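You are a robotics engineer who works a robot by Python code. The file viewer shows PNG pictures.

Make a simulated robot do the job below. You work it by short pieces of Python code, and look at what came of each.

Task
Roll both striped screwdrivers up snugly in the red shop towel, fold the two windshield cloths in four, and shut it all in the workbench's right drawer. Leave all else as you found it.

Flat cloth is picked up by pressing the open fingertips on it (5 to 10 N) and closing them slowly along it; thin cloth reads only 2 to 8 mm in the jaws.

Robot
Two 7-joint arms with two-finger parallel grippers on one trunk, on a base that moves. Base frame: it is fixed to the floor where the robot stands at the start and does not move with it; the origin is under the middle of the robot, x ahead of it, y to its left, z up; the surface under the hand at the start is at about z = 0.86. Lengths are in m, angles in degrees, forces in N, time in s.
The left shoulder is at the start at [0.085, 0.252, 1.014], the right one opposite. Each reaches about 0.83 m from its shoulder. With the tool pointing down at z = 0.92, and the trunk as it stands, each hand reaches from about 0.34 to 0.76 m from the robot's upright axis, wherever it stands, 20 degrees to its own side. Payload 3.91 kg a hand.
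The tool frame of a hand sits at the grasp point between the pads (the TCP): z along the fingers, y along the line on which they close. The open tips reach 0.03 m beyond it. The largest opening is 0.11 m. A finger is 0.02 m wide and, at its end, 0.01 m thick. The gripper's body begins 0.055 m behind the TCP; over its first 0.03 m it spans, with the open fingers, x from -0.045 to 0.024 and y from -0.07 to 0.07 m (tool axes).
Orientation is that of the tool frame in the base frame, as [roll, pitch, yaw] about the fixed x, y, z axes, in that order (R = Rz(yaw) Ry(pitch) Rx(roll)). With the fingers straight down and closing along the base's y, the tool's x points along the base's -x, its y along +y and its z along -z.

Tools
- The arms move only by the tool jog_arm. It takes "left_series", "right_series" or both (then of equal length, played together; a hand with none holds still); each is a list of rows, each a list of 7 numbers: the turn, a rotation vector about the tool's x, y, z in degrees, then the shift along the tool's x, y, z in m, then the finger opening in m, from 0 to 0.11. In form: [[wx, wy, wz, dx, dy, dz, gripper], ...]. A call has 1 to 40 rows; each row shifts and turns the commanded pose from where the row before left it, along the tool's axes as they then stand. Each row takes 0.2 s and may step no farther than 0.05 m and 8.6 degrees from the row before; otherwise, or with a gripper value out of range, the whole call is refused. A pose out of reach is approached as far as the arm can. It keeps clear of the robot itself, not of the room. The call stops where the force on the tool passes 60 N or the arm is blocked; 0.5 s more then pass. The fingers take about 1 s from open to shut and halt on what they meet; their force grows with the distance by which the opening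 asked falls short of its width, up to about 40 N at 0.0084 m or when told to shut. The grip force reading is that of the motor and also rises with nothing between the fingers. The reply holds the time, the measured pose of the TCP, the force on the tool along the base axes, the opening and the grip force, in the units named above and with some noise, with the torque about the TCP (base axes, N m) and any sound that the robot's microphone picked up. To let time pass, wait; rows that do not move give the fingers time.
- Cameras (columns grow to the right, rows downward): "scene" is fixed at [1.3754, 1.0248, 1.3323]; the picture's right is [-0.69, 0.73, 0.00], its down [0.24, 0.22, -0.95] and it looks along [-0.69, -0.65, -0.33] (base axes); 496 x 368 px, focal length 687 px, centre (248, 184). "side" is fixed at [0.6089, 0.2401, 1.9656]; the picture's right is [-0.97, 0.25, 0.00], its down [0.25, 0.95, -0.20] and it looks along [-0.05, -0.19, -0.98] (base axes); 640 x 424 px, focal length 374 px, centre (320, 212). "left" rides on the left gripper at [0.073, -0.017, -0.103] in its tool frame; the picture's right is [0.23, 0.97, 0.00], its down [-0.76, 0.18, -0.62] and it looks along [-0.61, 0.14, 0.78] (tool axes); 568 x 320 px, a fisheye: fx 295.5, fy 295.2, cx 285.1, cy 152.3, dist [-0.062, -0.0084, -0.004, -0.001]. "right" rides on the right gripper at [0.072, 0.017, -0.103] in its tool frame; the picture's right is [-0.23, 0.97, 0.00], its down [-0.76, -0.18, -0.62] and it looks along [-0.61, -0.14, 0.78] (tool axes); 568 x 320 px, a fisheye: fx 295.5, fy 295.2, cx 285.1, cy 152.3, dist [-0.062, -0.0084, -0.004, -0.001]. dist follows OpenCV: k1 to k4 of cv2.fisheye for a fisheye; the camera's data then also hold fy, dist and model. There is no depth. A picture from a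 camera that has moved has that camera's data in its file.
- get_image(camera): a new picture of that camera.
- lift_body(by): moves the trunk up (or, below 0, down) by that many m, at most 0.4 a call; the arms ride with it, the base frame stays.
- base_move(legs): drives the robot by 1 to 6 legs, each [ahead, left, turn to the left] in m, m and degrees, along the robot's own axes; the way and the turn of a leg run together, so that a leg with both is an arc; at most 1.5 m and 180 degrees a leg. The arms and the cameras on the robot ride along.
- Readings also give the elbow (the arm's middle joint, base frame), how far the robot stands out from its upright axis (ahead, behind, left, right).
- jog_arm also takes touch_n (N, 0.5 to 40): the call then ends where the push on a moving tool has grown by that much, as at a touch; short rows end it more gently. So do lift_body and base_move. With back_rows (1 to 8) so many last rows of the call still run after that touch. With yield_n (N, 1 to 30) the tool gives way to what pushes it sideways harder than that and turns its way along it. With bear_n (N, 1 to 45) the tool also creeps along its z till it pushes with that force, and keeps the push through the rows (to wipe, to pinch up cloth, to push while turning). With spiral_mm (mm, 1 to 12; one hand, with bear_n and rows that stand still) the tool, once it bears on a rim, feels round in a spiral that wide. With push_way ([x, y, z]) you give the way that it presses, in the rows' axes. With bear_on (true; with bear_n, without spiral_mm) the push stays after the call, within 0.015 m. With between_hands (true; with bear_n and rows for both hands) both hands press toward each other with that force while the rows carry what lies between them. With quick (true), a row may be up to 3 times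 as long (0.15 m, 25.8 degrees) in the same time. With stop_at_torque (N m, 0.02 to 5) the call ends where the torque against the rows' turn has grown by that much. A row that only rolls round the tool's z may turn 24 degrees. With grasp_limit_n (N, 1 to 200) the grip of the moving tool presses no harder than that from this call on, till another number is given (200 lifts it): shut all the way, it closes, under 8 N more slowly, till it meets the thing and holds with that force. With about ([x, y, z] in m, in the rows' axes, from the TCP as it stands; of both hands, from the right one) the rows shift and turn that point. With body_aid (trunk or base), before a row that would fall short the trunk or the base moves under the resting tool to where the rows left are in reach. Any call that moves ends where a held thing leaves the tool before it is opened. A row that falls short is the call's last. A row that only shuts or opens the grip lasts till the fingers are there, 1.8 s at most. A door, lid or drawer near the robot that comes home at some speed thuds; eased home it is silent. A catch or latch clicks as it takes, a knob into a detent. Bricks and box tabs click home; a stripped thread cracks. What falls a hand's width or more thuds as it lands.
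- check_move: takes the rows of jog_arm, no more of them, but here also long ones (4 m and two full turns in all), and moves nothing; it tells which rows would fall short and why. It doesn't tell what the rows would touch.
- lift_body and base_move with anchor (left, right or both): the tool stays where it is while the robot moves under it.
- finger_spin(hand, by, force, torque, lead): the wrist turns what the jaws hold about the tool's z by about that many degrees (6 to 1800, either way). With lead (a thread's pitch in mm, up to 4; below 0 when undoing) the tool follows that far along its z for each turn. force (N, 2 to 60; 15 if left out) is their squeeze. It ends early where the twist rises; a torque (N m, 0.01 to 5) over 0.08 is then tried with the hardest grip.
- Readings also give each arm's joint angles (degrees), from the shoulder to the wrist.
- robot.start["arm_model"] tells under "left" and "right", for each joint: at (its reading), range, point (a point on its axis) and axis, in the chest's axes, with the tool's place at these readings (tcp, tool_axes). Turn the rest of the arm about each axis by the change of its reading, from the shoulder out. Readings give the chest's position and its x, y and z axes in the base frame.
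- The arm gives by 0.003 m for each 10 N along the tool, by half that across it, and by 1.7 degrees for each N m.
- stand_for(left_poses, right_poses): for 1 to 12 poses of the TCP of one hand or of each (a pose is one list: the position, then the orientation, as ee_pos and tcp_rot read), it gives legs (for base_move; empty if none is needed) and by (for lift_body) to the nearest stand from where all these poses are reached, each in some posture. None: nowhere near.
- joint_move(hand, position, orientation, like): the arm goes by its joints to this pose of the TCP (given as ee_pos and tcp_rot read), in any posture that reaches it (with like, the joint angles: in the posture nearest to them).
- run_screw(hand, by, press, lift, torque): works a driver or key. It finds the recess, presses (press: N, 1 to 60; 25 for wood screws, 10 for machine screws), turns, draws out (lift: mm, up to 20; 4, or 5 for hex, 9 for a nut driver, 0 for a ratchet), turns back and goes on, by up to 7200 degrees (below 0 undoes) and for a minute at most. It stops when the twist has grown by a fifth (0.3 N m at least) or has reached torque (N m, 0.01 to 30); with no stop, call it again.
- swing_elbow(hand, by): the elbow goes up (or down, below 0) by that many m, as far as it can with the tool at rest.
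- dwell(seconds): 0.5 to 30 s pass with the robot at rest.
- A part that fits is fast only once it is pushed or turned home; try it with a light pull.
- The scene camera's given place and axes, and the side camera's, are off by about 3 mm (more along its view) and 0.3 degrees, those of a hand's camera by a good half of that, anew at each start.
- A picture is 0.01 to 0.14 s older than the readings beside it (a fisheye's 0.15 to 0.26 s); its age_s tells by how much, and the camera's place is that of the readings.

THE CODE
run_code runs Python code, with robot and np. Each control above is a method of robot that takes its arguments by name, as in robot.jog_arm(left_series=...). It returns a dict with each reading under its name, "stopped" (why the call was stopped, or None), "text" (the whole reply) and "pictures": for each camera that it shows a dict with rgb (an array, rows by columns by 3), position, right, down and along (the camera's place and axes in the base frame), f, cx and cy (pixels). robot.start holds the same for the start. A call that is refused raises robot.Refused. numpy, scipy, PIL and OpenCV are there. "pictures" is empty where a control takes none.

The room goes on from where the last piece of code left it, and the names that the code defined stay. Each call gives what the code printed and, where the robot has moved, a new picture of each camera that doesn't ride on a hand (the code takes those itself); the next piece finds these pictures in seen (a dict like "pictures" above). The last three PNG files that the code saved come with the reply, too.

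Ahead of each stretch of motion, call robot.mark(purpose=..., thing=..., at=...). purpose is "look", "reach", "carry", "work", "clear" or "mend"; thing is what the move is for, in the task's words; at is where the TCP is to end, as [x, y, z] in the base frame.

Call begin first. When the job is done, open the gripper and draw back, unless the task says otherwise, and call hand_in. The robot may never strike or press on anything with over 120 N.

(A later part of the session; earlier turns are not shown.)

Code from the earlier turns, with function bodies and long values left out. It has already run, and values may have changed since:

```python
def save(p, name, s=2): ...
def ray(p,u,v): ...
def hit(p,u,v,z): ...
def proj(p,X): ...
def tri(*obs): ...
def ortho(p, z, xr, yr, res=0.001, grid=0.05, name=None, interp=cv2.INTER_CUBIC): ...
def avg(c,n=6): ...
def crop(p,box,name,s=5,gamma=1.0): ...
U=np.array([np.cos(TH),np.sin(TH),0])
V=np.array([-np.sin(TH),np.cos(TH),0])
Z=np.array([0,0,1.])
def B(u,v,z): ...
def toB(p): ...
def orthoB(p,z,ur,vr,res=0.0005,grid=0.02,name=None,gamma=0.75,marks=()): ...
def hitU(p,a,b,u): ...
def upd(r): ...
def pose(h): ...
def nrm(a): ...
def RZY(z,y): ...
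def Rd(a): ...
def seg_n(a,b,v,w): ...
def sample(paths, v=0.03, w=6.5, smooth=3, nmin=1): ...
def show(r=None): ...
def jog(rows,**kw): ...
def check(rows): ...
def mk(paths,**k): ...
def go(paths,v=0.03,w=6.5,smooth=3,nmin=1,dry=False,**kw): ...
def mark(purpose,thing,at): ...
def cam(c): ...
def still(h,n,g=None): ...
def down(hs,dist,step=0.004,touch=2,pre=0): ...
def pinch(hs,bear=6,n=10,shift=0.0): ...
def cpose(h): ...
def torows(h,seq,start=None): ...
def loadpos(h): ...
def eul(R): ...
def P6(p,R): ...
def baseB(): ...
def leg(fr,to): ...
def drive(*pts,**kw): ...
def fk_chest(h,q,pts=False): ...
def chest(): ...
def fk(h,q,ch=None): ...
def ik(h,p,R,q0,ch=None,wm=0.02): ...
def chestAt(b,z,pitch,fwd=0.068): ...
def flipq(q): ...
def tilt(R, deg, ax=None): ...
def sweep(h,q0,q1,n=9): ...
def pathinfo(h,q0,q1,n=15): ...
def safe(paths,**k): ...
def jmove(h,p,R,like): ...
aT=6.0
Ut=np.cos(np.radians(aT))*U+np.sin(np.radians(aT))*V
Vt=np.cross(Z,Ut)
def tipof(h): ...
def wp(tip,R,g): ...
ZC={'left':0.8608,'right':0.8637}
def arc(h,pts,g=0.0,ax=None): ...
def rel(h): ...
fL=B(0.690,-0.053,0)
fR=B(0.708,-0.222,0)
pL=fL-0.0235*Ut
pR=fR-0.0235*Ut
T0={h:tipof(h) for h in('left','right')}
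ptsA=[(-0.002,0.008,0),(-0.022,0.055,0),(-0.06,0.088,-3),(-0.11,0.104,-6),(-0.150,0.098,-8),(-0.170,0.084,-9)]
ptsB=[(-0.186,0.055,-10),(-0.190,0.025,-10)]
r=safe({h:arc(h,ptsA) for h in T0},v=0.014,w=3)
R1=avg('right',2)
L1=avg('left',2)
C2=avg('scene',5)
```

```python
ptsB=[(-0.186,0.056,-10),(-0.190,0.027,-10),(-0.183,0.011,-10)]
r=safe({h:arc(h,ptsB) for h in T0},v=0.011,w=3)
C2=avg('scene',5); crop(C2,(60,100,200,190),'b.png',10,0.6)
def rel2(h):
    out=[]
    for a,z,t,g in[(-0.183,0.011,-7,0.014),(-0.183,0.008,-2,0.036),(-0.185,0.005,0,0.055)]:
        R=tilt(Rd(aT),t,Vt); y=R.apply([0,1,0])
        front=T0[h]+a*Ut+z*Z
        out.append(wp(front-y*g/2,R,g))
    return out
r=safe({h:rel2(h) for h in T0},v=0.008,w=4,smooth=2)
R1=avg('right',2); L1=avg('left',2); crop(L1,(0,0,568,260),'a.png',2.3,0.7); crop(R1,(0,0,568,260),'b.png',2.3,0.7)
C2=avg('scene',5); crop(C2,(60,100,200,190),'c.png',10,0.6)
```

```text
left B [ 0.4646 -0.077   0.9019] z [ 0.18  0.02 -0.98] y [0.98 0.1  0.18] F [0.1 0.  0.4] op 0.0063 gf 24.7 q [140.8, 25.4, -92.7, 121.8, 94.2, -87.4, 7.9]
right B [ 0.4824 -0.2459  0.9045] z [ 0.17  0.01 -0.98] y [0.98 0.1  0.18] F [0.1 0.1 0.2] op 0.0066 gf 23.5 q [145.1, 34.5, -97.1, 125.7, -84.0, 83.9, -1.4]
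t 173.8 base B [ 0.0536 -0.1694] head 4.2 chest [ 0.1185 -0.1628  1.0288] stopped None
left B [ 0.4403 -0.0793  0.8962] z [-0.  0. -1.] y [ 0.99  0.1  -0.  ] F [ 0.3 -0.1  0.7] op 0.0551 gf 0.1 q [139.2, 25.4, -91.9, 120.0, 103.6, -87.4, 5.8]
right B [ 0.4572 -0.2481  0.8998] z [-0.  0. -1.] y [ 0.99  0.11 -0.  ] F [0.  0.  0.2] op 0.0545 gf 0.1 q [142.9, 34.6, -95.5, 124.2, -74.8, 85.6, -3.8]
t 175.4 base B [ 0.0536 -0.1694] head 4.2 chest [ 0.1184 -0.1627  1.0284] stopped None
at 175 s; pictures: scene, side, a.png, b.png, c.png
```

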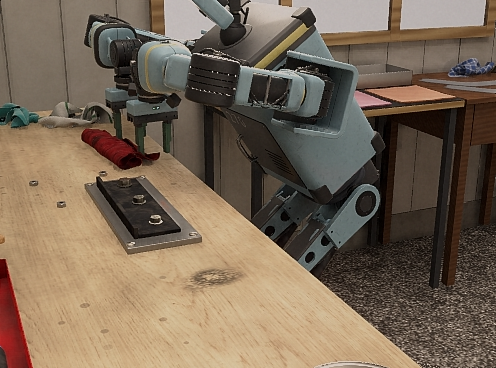

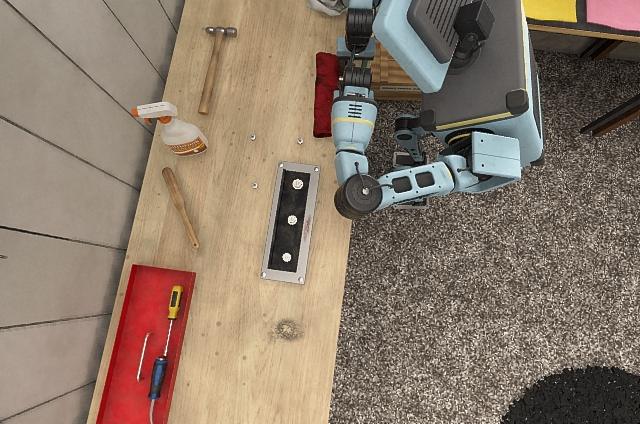

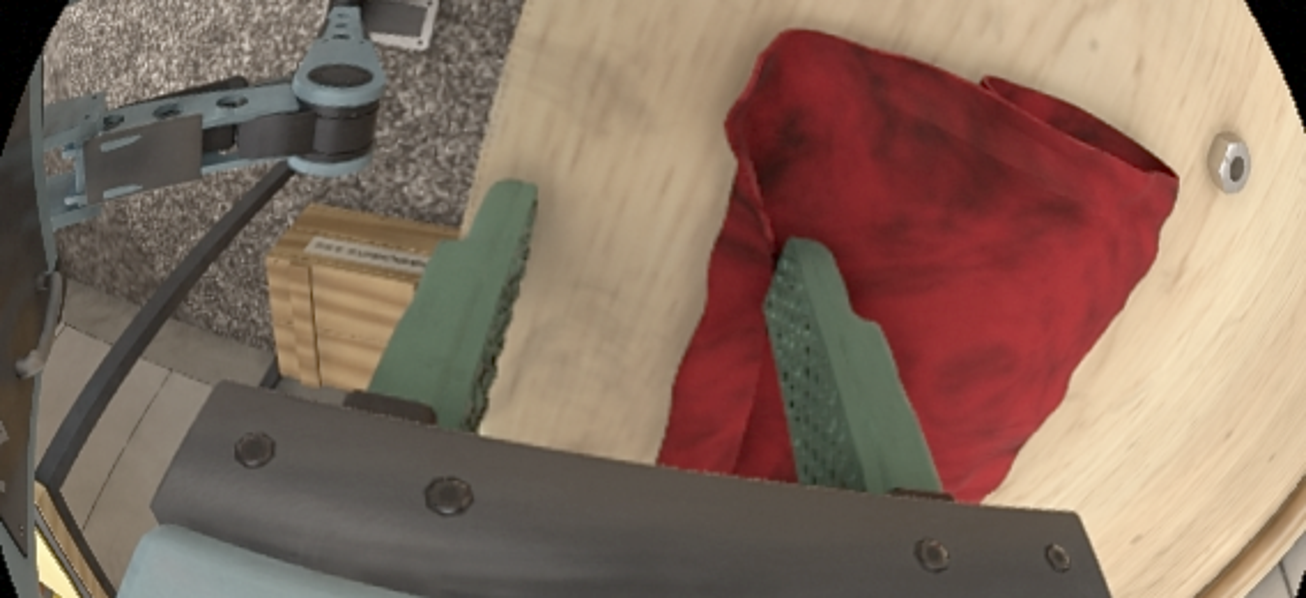

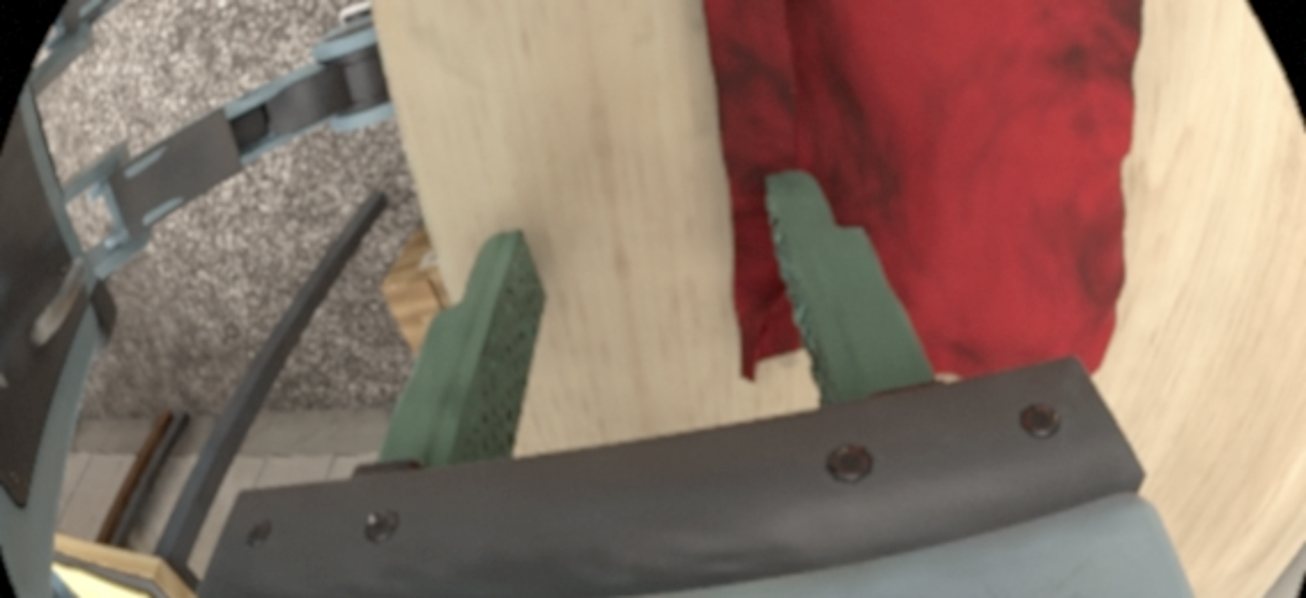

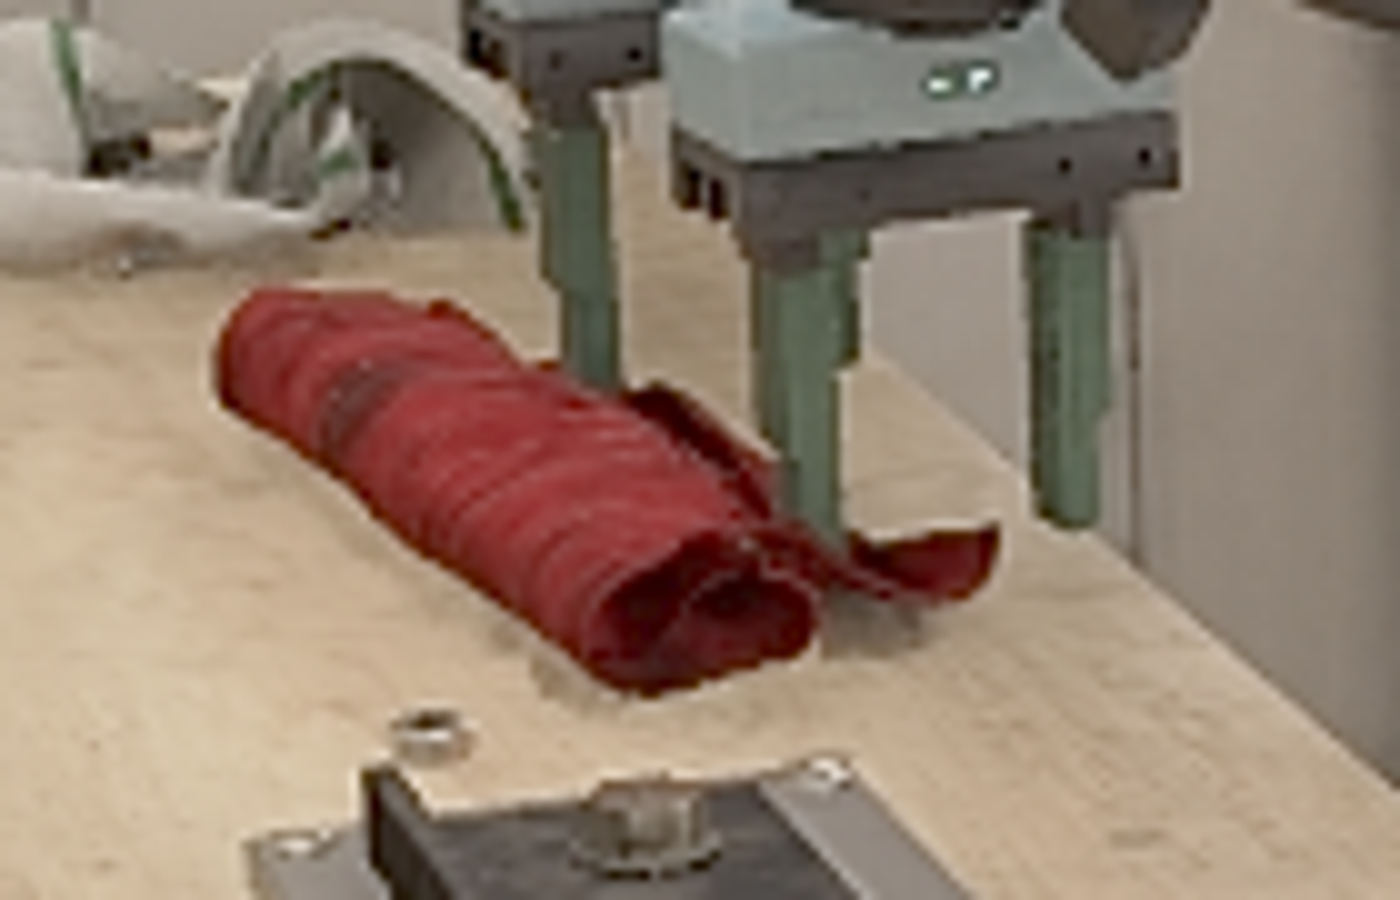

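```python
def skim(h):
    t=tipof(h); t=np.array([t[0],t[1],0]); z=ZC[h]
    return [wp(t+0.003*Ut+(z+0.002)*Z,Rd(aT),0.055),wp(t-0.028*Ut+(z+0.0015)*Z,Rd(aT),0.055),wp(t-0.034*Ut+(z+0.012)*Z,Rd(aT),0.055)]
mark('work','red shop towel (smooth the edge)',skim('left')[-1][0])
r=safe({h:skim(h) for h in T0},v=[0.002,0.007,0.008],smooth=2)
R1=avg('right',3); L1=avg('left',3)
orthoB(L1,0.866,(0.40,0.60),(-0.22,0.02),0.0002,0.02,'a.png',gamma=0.6);
orthoB(R1,0.868,(0.40,0.60),(-0.36,-0.12),0.0002,0.02,'b.png',gamma=0.6);
C2=avg('scene',5); crop(C2,(60,100,200,190),'c.png',10,0.6)
```

```text
left B [ 0.4062 -0.0837  0.9028] z [-0.  0. -1.] y [ 0.99  0.1  -0.  ] F [ 0.1 -0.2  0.5] op 0.0551 gf 0.0 q [140.2, 24.9, -90.0, 125.6, 105.2, -87.2, 12.1]
right B [ 0.4235 -0.2512  0.9058] z [-0.  0. -1.] y [ 0.99  0.11 -0.  ] F [-0.2  0.1  0.2] op 0.0545 gf 0.0 q [144.8, 35.2, -94.4, 130.2, -72.9, 84.9, 1.6]
t 177.7 base B [ 0.0536 -0.1694] head 4.2 chest [ 0.1184 -0.1629  1.028 ] stopped None
at 178 s; pictures: scene, side, a.png, b.png, c.png
```

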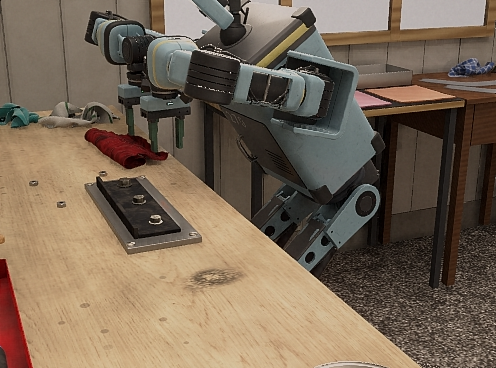

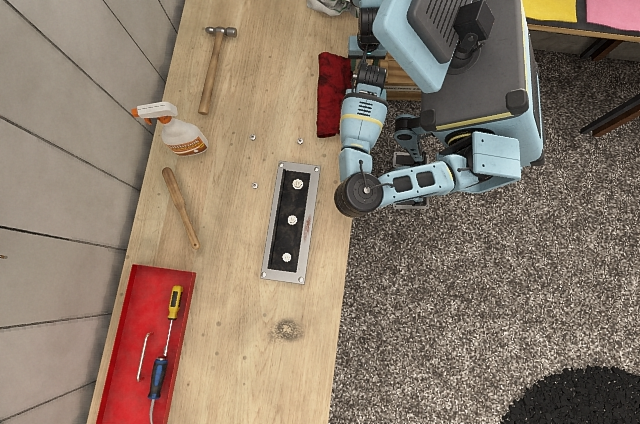

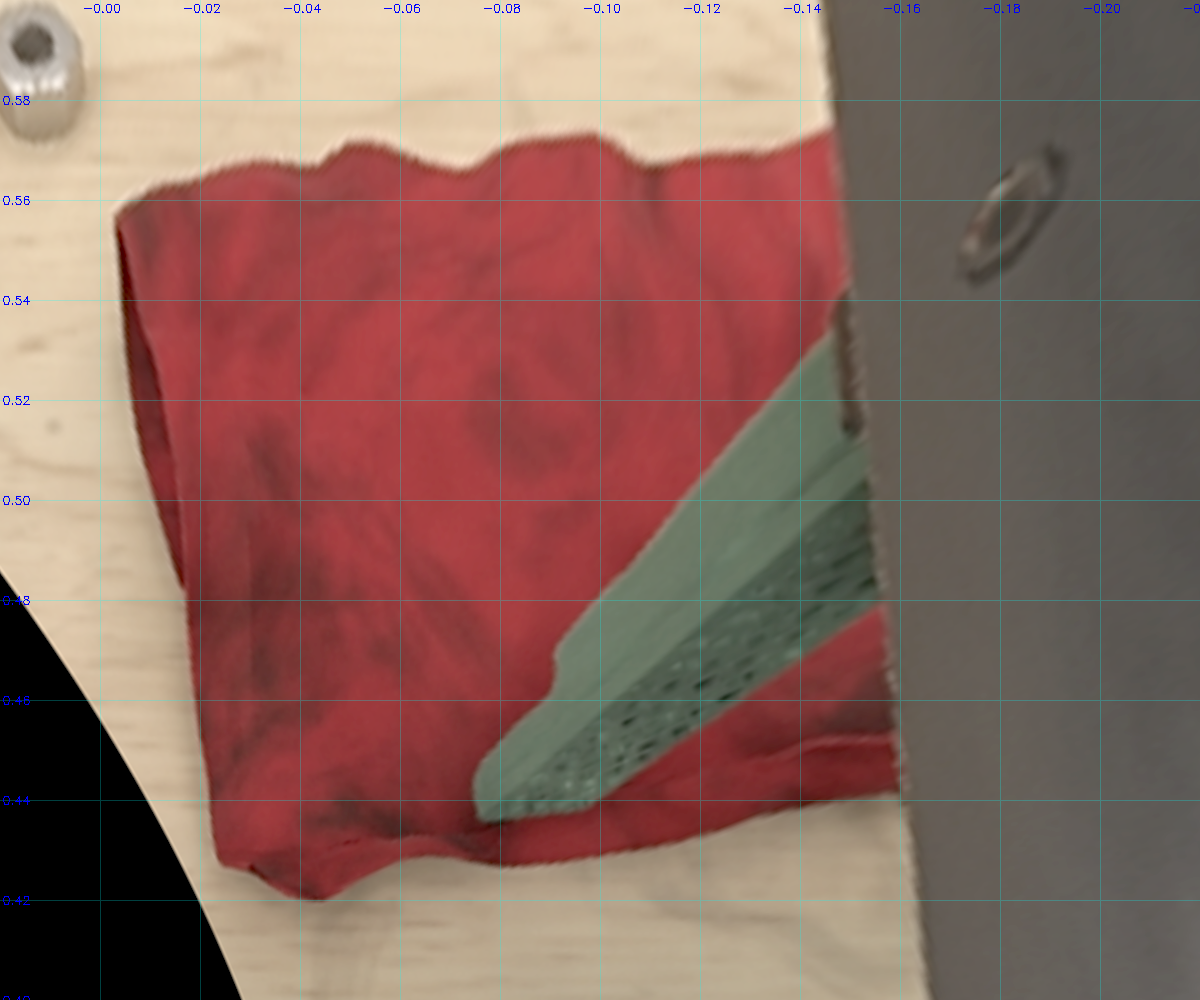

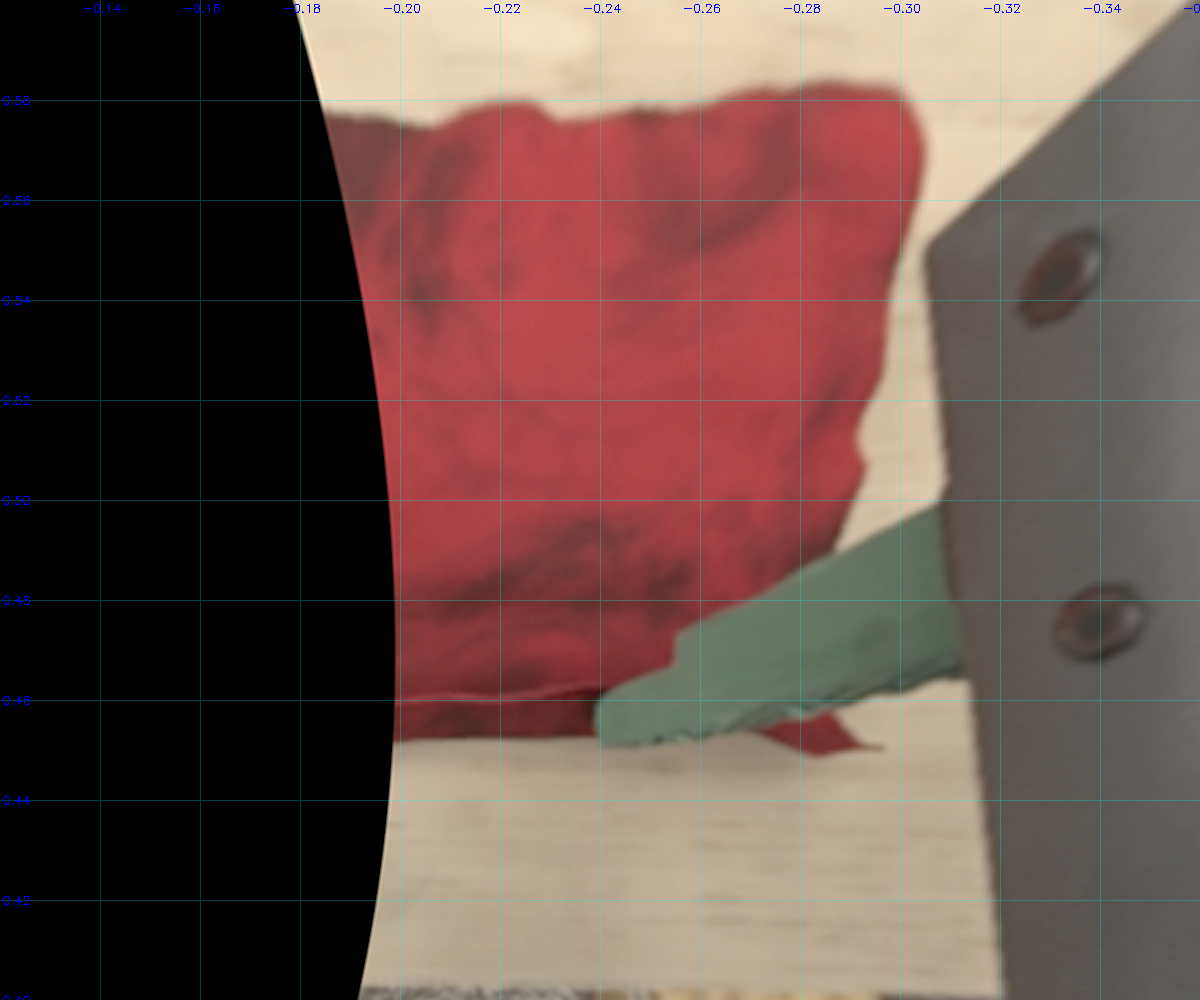

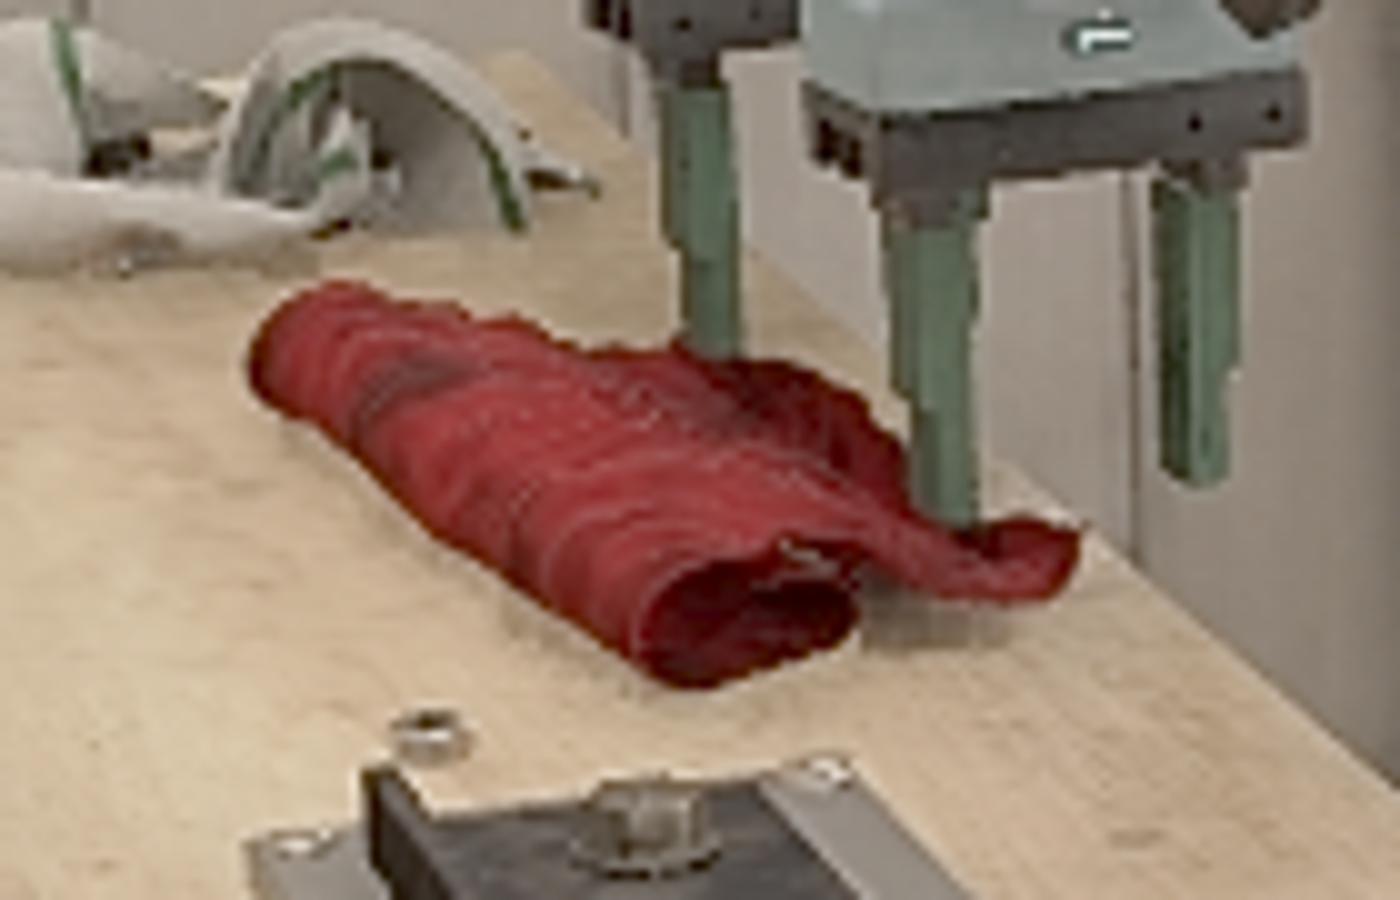

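```python
a,b_=pose('left')[0],pose('right')[0]
mark('reach','red shop towel roll',B(0.518,-0.148,0.895))
r=safe({'left':[(a+0.04*Z+0.01*Ut,Rd(aT),0.06),(B(0.517,-0.148,0.945),Rd(5),0.088)],
        'right':[(b_+0.045*Z+0.01*Ut,Rd(aT),0.055),(B(0.47,-0.37,1.0),Rd(aT),0.055)]},v=[0.02,0.028])
L1=avg('left',3)
orthoB(L1,0.88,(0.40,0.62),(-0.28,-0.04),0.0002,0.02,'a.png',gamma=0.6);
C2=avg('scene',5); crop(C2,(60,100,200,190),'c.png',10,0.6)
```

```text
left B [ 0.5173 -0.1473  0.9453] z [ 0. -0. -1.] y [1.   0.09 0.  ] F [-0.1  0.1  0.5] op 0.0891 gf 0.0 q [141.1, 11.4, -88.9, 94.2, 106.2, -92.8, -5.8]
right B [ 0.4697 -0.37    1.0002] z [ 0. -0. -1.] y [0.99 0.1  0.  ] F [-0.2  0.1  0.2] op 0.0545 gf 0.0 q [152.7, 54.2, -89.2, 122.1, -63.7, 101.0, -21.2]
t 180.5 base B [ 0.0536 -0.1694] head 4.2 chest [ 0.1184 -0.1627  1.0281] stopped None
at 181 s; pictures: scene, side, a.png, c.png
```

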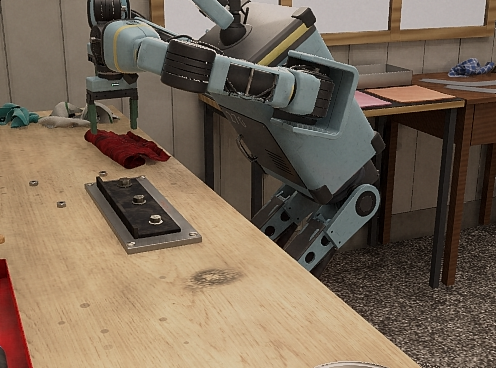

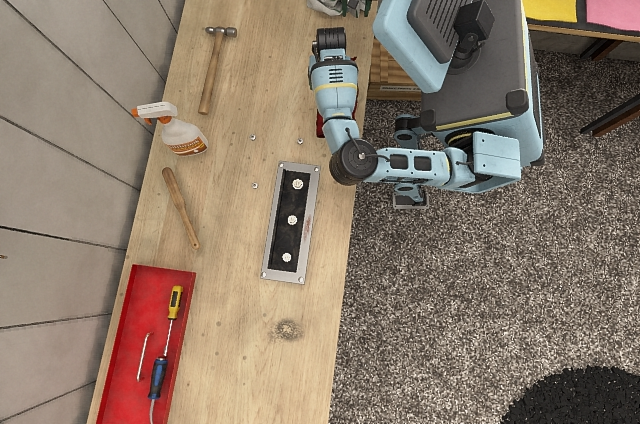

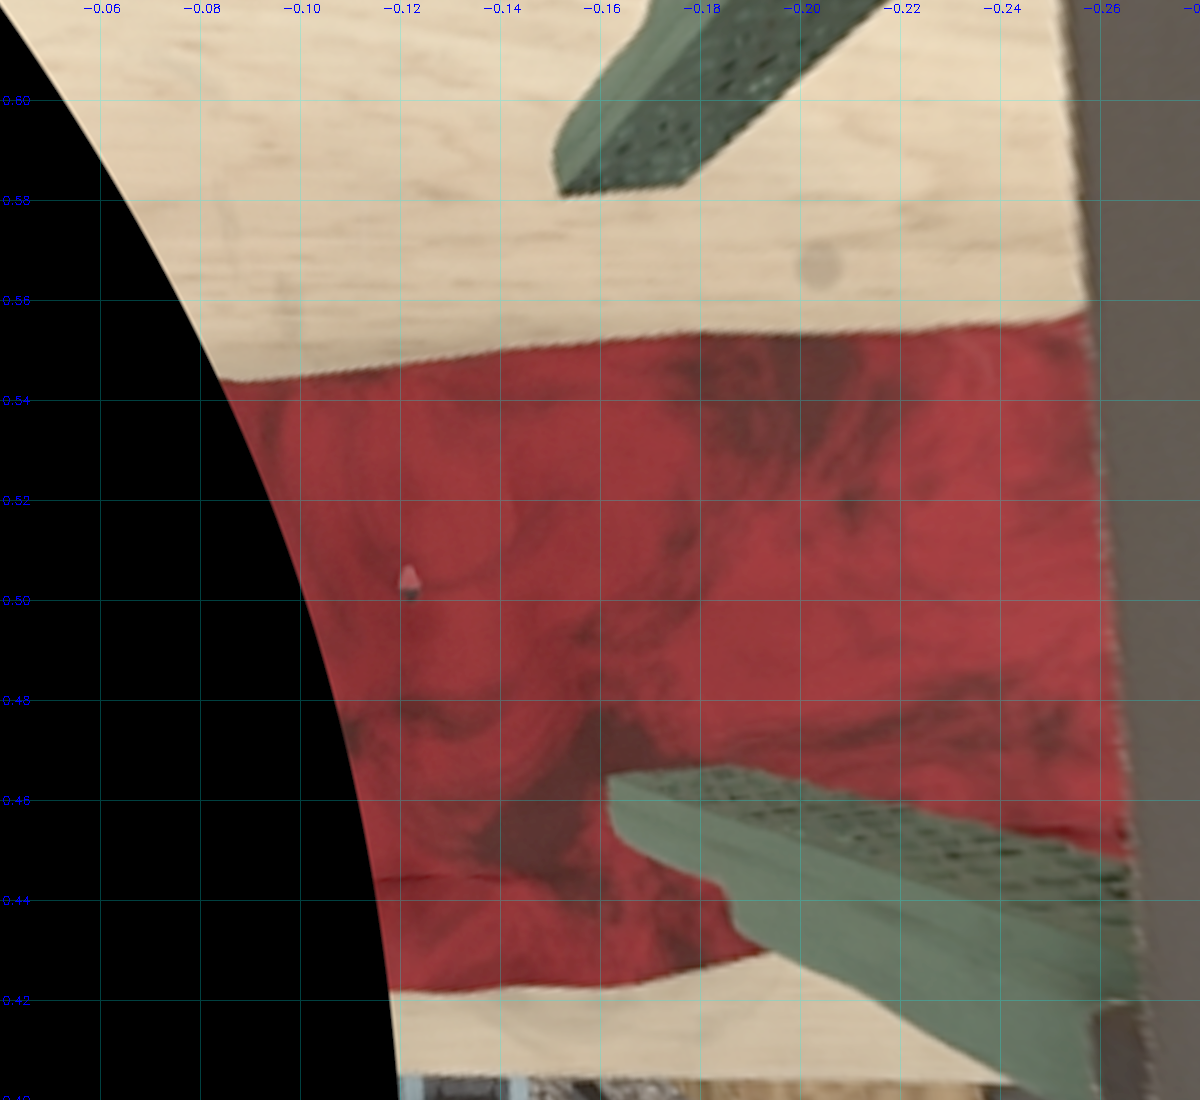

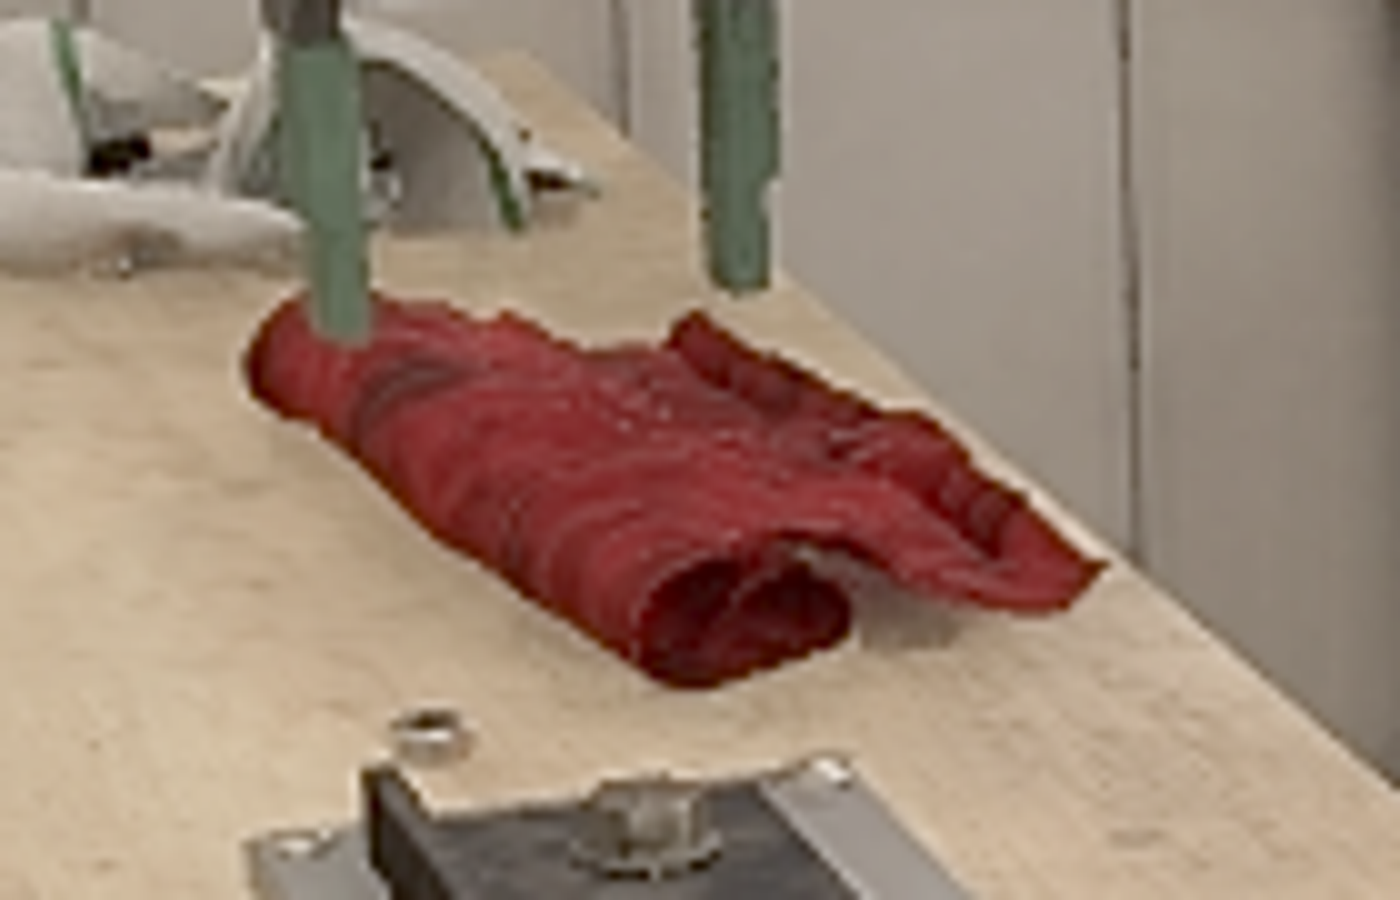

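```python
r=safe({'left':[(B(0.521,-0.148,0.925),Rd(5),0.086),(B(0.521,-0.148,0.8955),Rd(5),0.084)]},v=0.011)
C2=avg('scene',3); crop(C2,(60,100,200,190),'b.png',10,0.6)
r=jog({'left':[[0,0,0,0,0,0,0.03]]},grasp_limit_n=22); show(r)
L1=avg('left',2); crop(L1,(0,0,568,260),'a.png',2.3,0.7)
C2=avg('scene',3); crop(C2,(60,100,200,190),'c.png',10,0.6)
```

```text
left B [ 0.5205 -0.1476  0.8953] z [ 0.01  0.   -1.  ] y [1.   0.09 0.01] F [0.1 0.1 0.8] op 0.0832 gf 0.1 q [137.4, 11.4, -92.9, 96.0, 102.0, -88.4, -4.8]
right B [ 0.4697 -0.3698  1.0001] z [ 0. -0. -1.] y [0.99 0.1  0.  ] F [-0.1  0.3  0.2] op 0.0545 gf 0.0 q [152.7, 54.2, -89.2, 122.1, -63.7, 101.0, -21.2]
t 182.3 base B [ 0.0536 -0.1694] head 4.2 chest [ 0.1184 -0.1627  1.0281] stopped None
left B [ 0.5206 -0.1475  0.8953] z [ 0.  0. -1.] y [1.   0.09 0.  ] F [0.1 0.1 0.5] op 0.0469 gf 19.7 q [137.4, 11.3, -92.9, 96.0, 102.0, -88.5, -4.9]
right B [ 0.4698 -0.3698  1.    ] z [ 0. -0. -1.] y [0.99 0.1  0.  ] F [-0.1  0.3  0.1] op 0.0545 gf 0.1 q [152.7, 54.2, -89.2, 122.1, -63.7, 101.0, -21.2]
t 184.6 base B [ 0.0536 -0.1694] head 4.2 chest [ 0.1186 -0.1628  1.0281] stopped None
at 185 s; pictures: scene, side, b.png, a.png, c.png
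```

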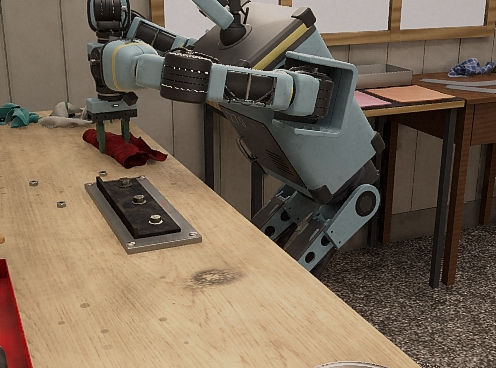

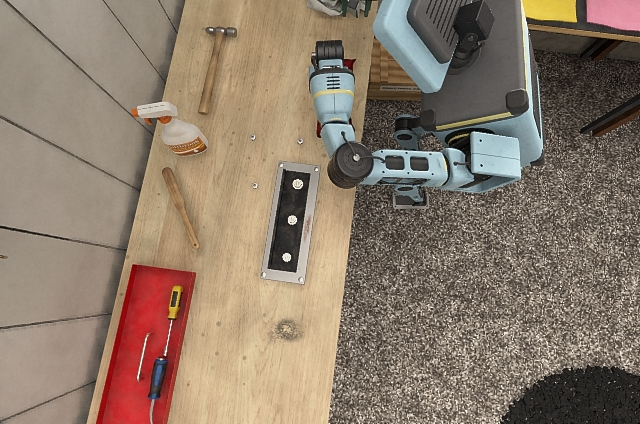

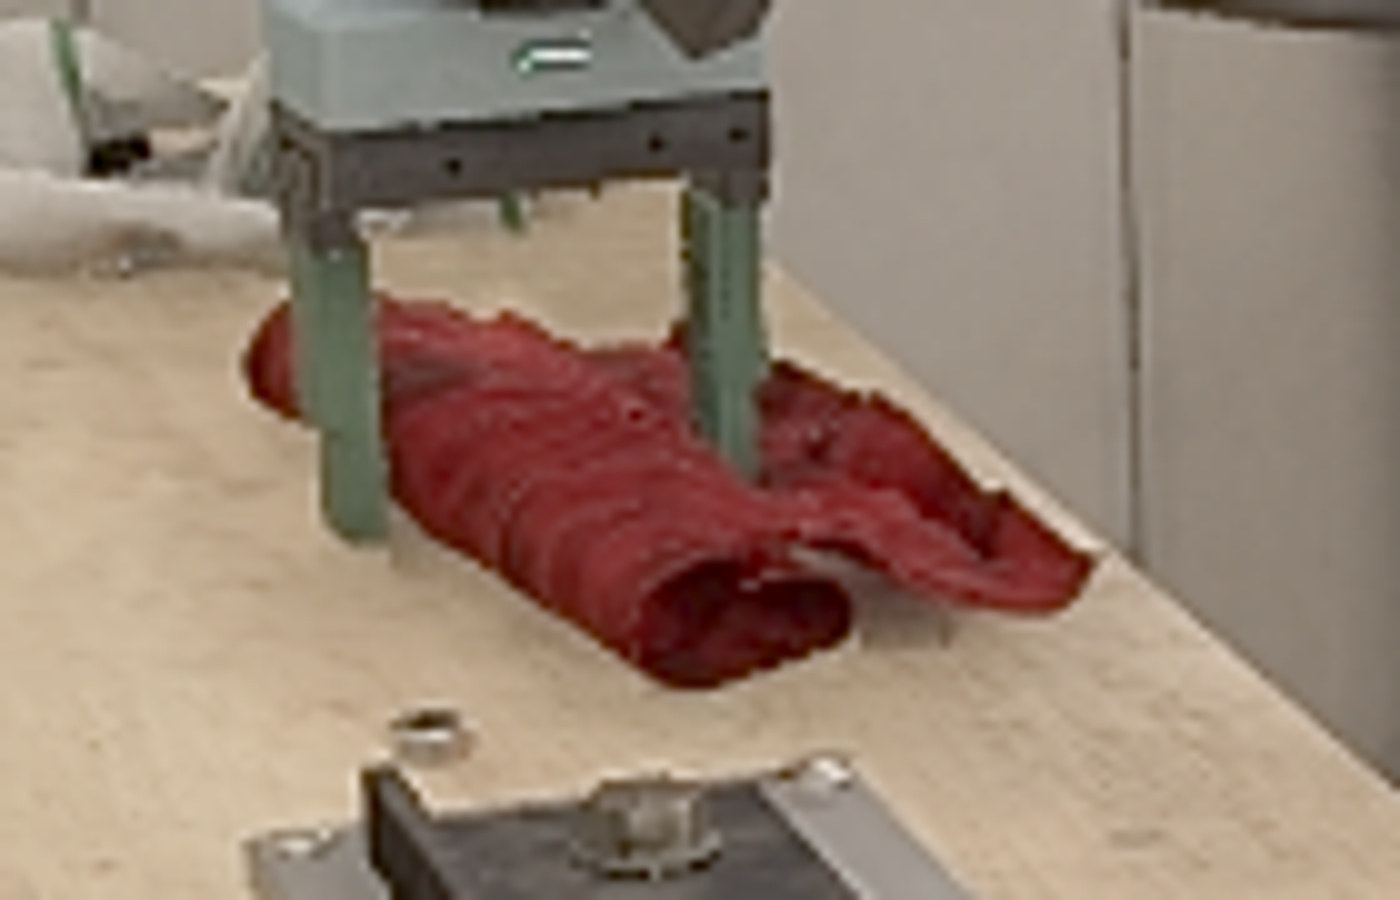

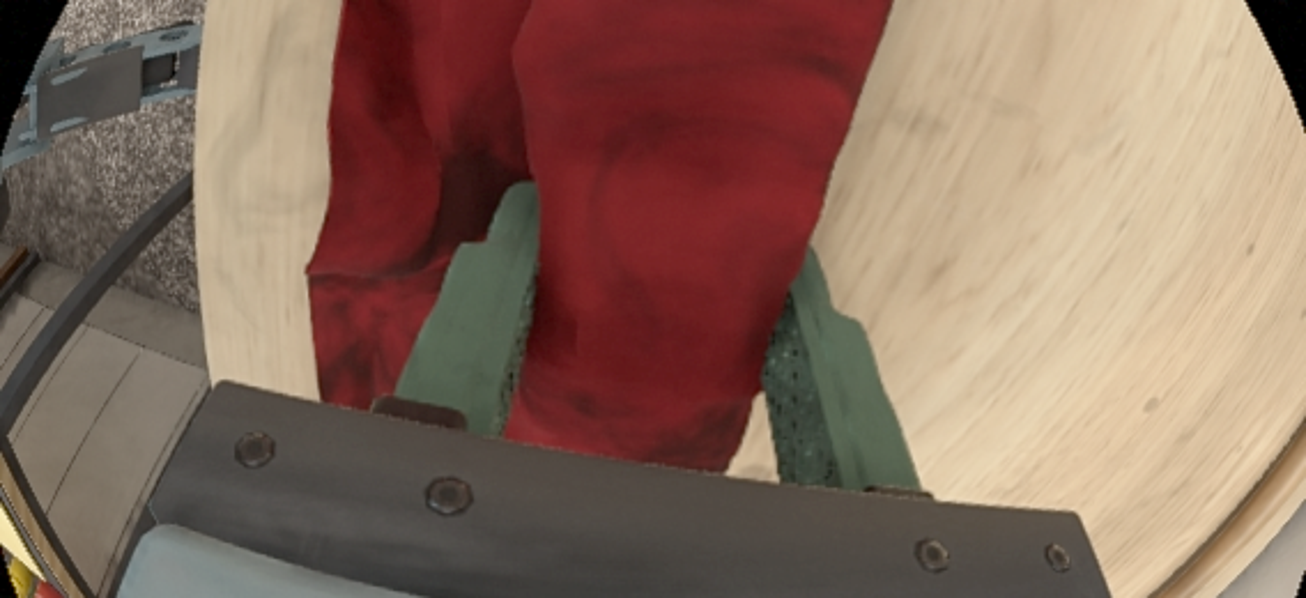

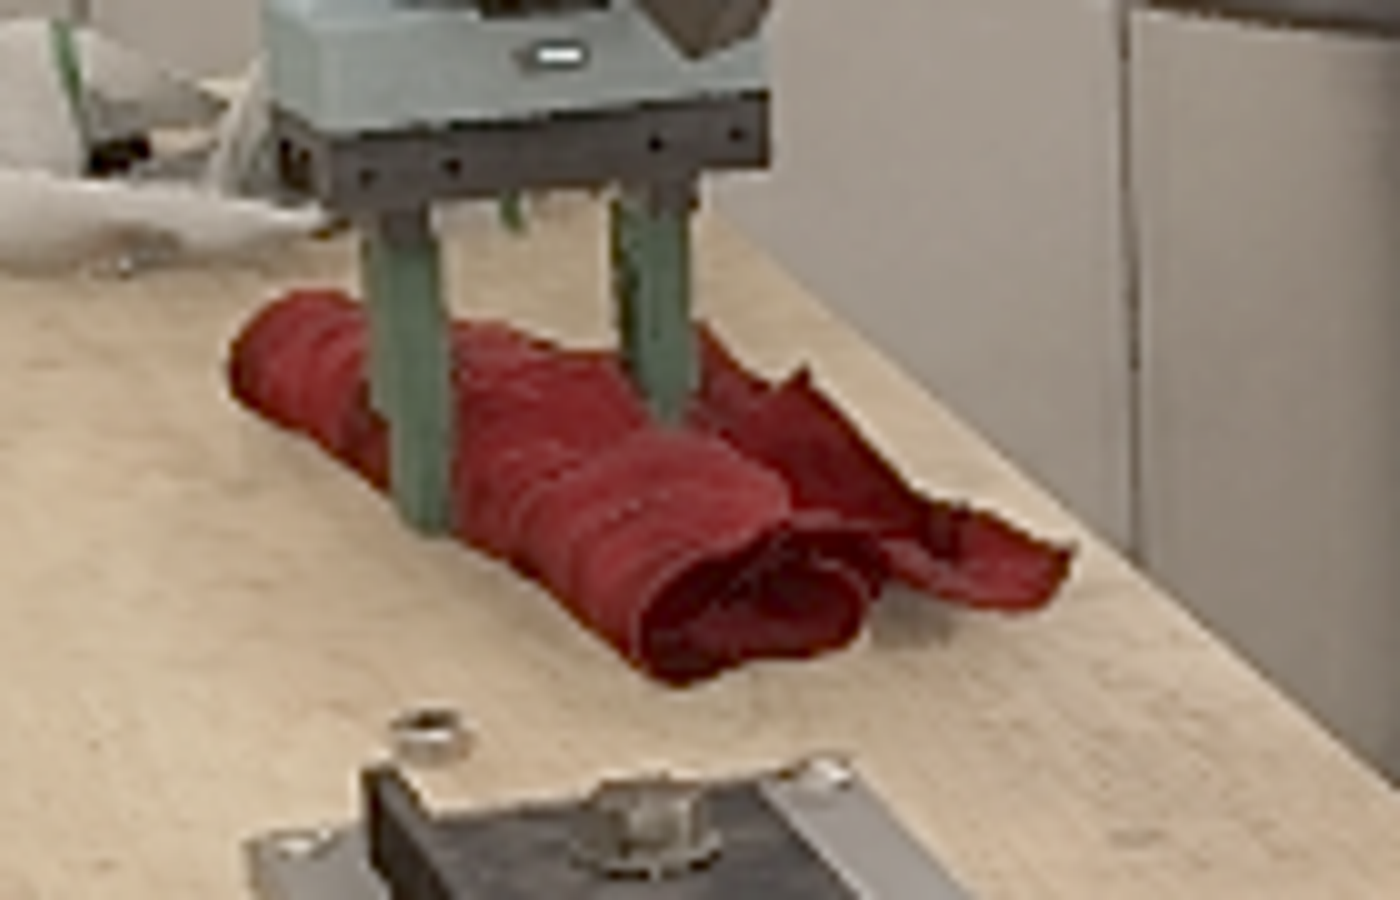

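```python
aR=5.0; Ur=np.cos(np.radians(aR))*U+np.sin(np.radians(aR))*V; Vr=np.cross(Z,Ur)
Cr0=pose('left')[0]-0.021*Z
def rwp(a,z,t,g=0.03):
    R=tilt(Rd(aR),t,Vr); c_=Cr0+a*Ur+z*Z
    return (c_-0.021*R.apply([0,0,1]),R,g)
up=[rwp(0.005,0.015,-3),rwp(0.06,0.055,-25),rwp(0.125,0.075,-55)]
dn=[rwp(0.10,0.045,-52),rwp(0.07,0.022,-35),rwp(0.045,0.010,-12),rwp(0.035,0.004,0)]
go({'left':up+dn},v=0.015,w=5,dry=True)
mark('work','red shop towel roll (roll onto its tail)',dn[-1][0])
r=safe({'left':up},v=0.015,w=5)
L1=avg('left',2); crop(L1,(0,0,568,260),'a.png',2.3,0.7)
C2=avg('scene',4); crop(C2,(10,80,170,190),'c.png',9,0.6)
```

```text
27 rows; every row is in reach
left B [ 0.6286 -0.1388  0.9614] z [ 0.82  0.07 -0.58] y [0.57 0.05 0.82] F [-0.1 -0.2 -1.4] op 0.0465 gf 18.1 q [148.5, 10.5, -104.8, 105.9, 54.4, -81.4, 12.9]
right B [ 0.4698 -0.3699  1.0001] z [ 0. -0. -1.] y [0.99 0.1  0.  ] F [-0.2  0.1  0.2] op 0.0545 gf 0.1 q [152.9, 54.2, -89.1, 122.0, -63.6, 101.1, -21.2]
t 187.9 base B [ 0.0536 -0.1694] head 4.2 chest [ 0.1187 -0.1629  1.0275] stopped None
at 188 s; pictures: scene, side, a.png, c.png
```

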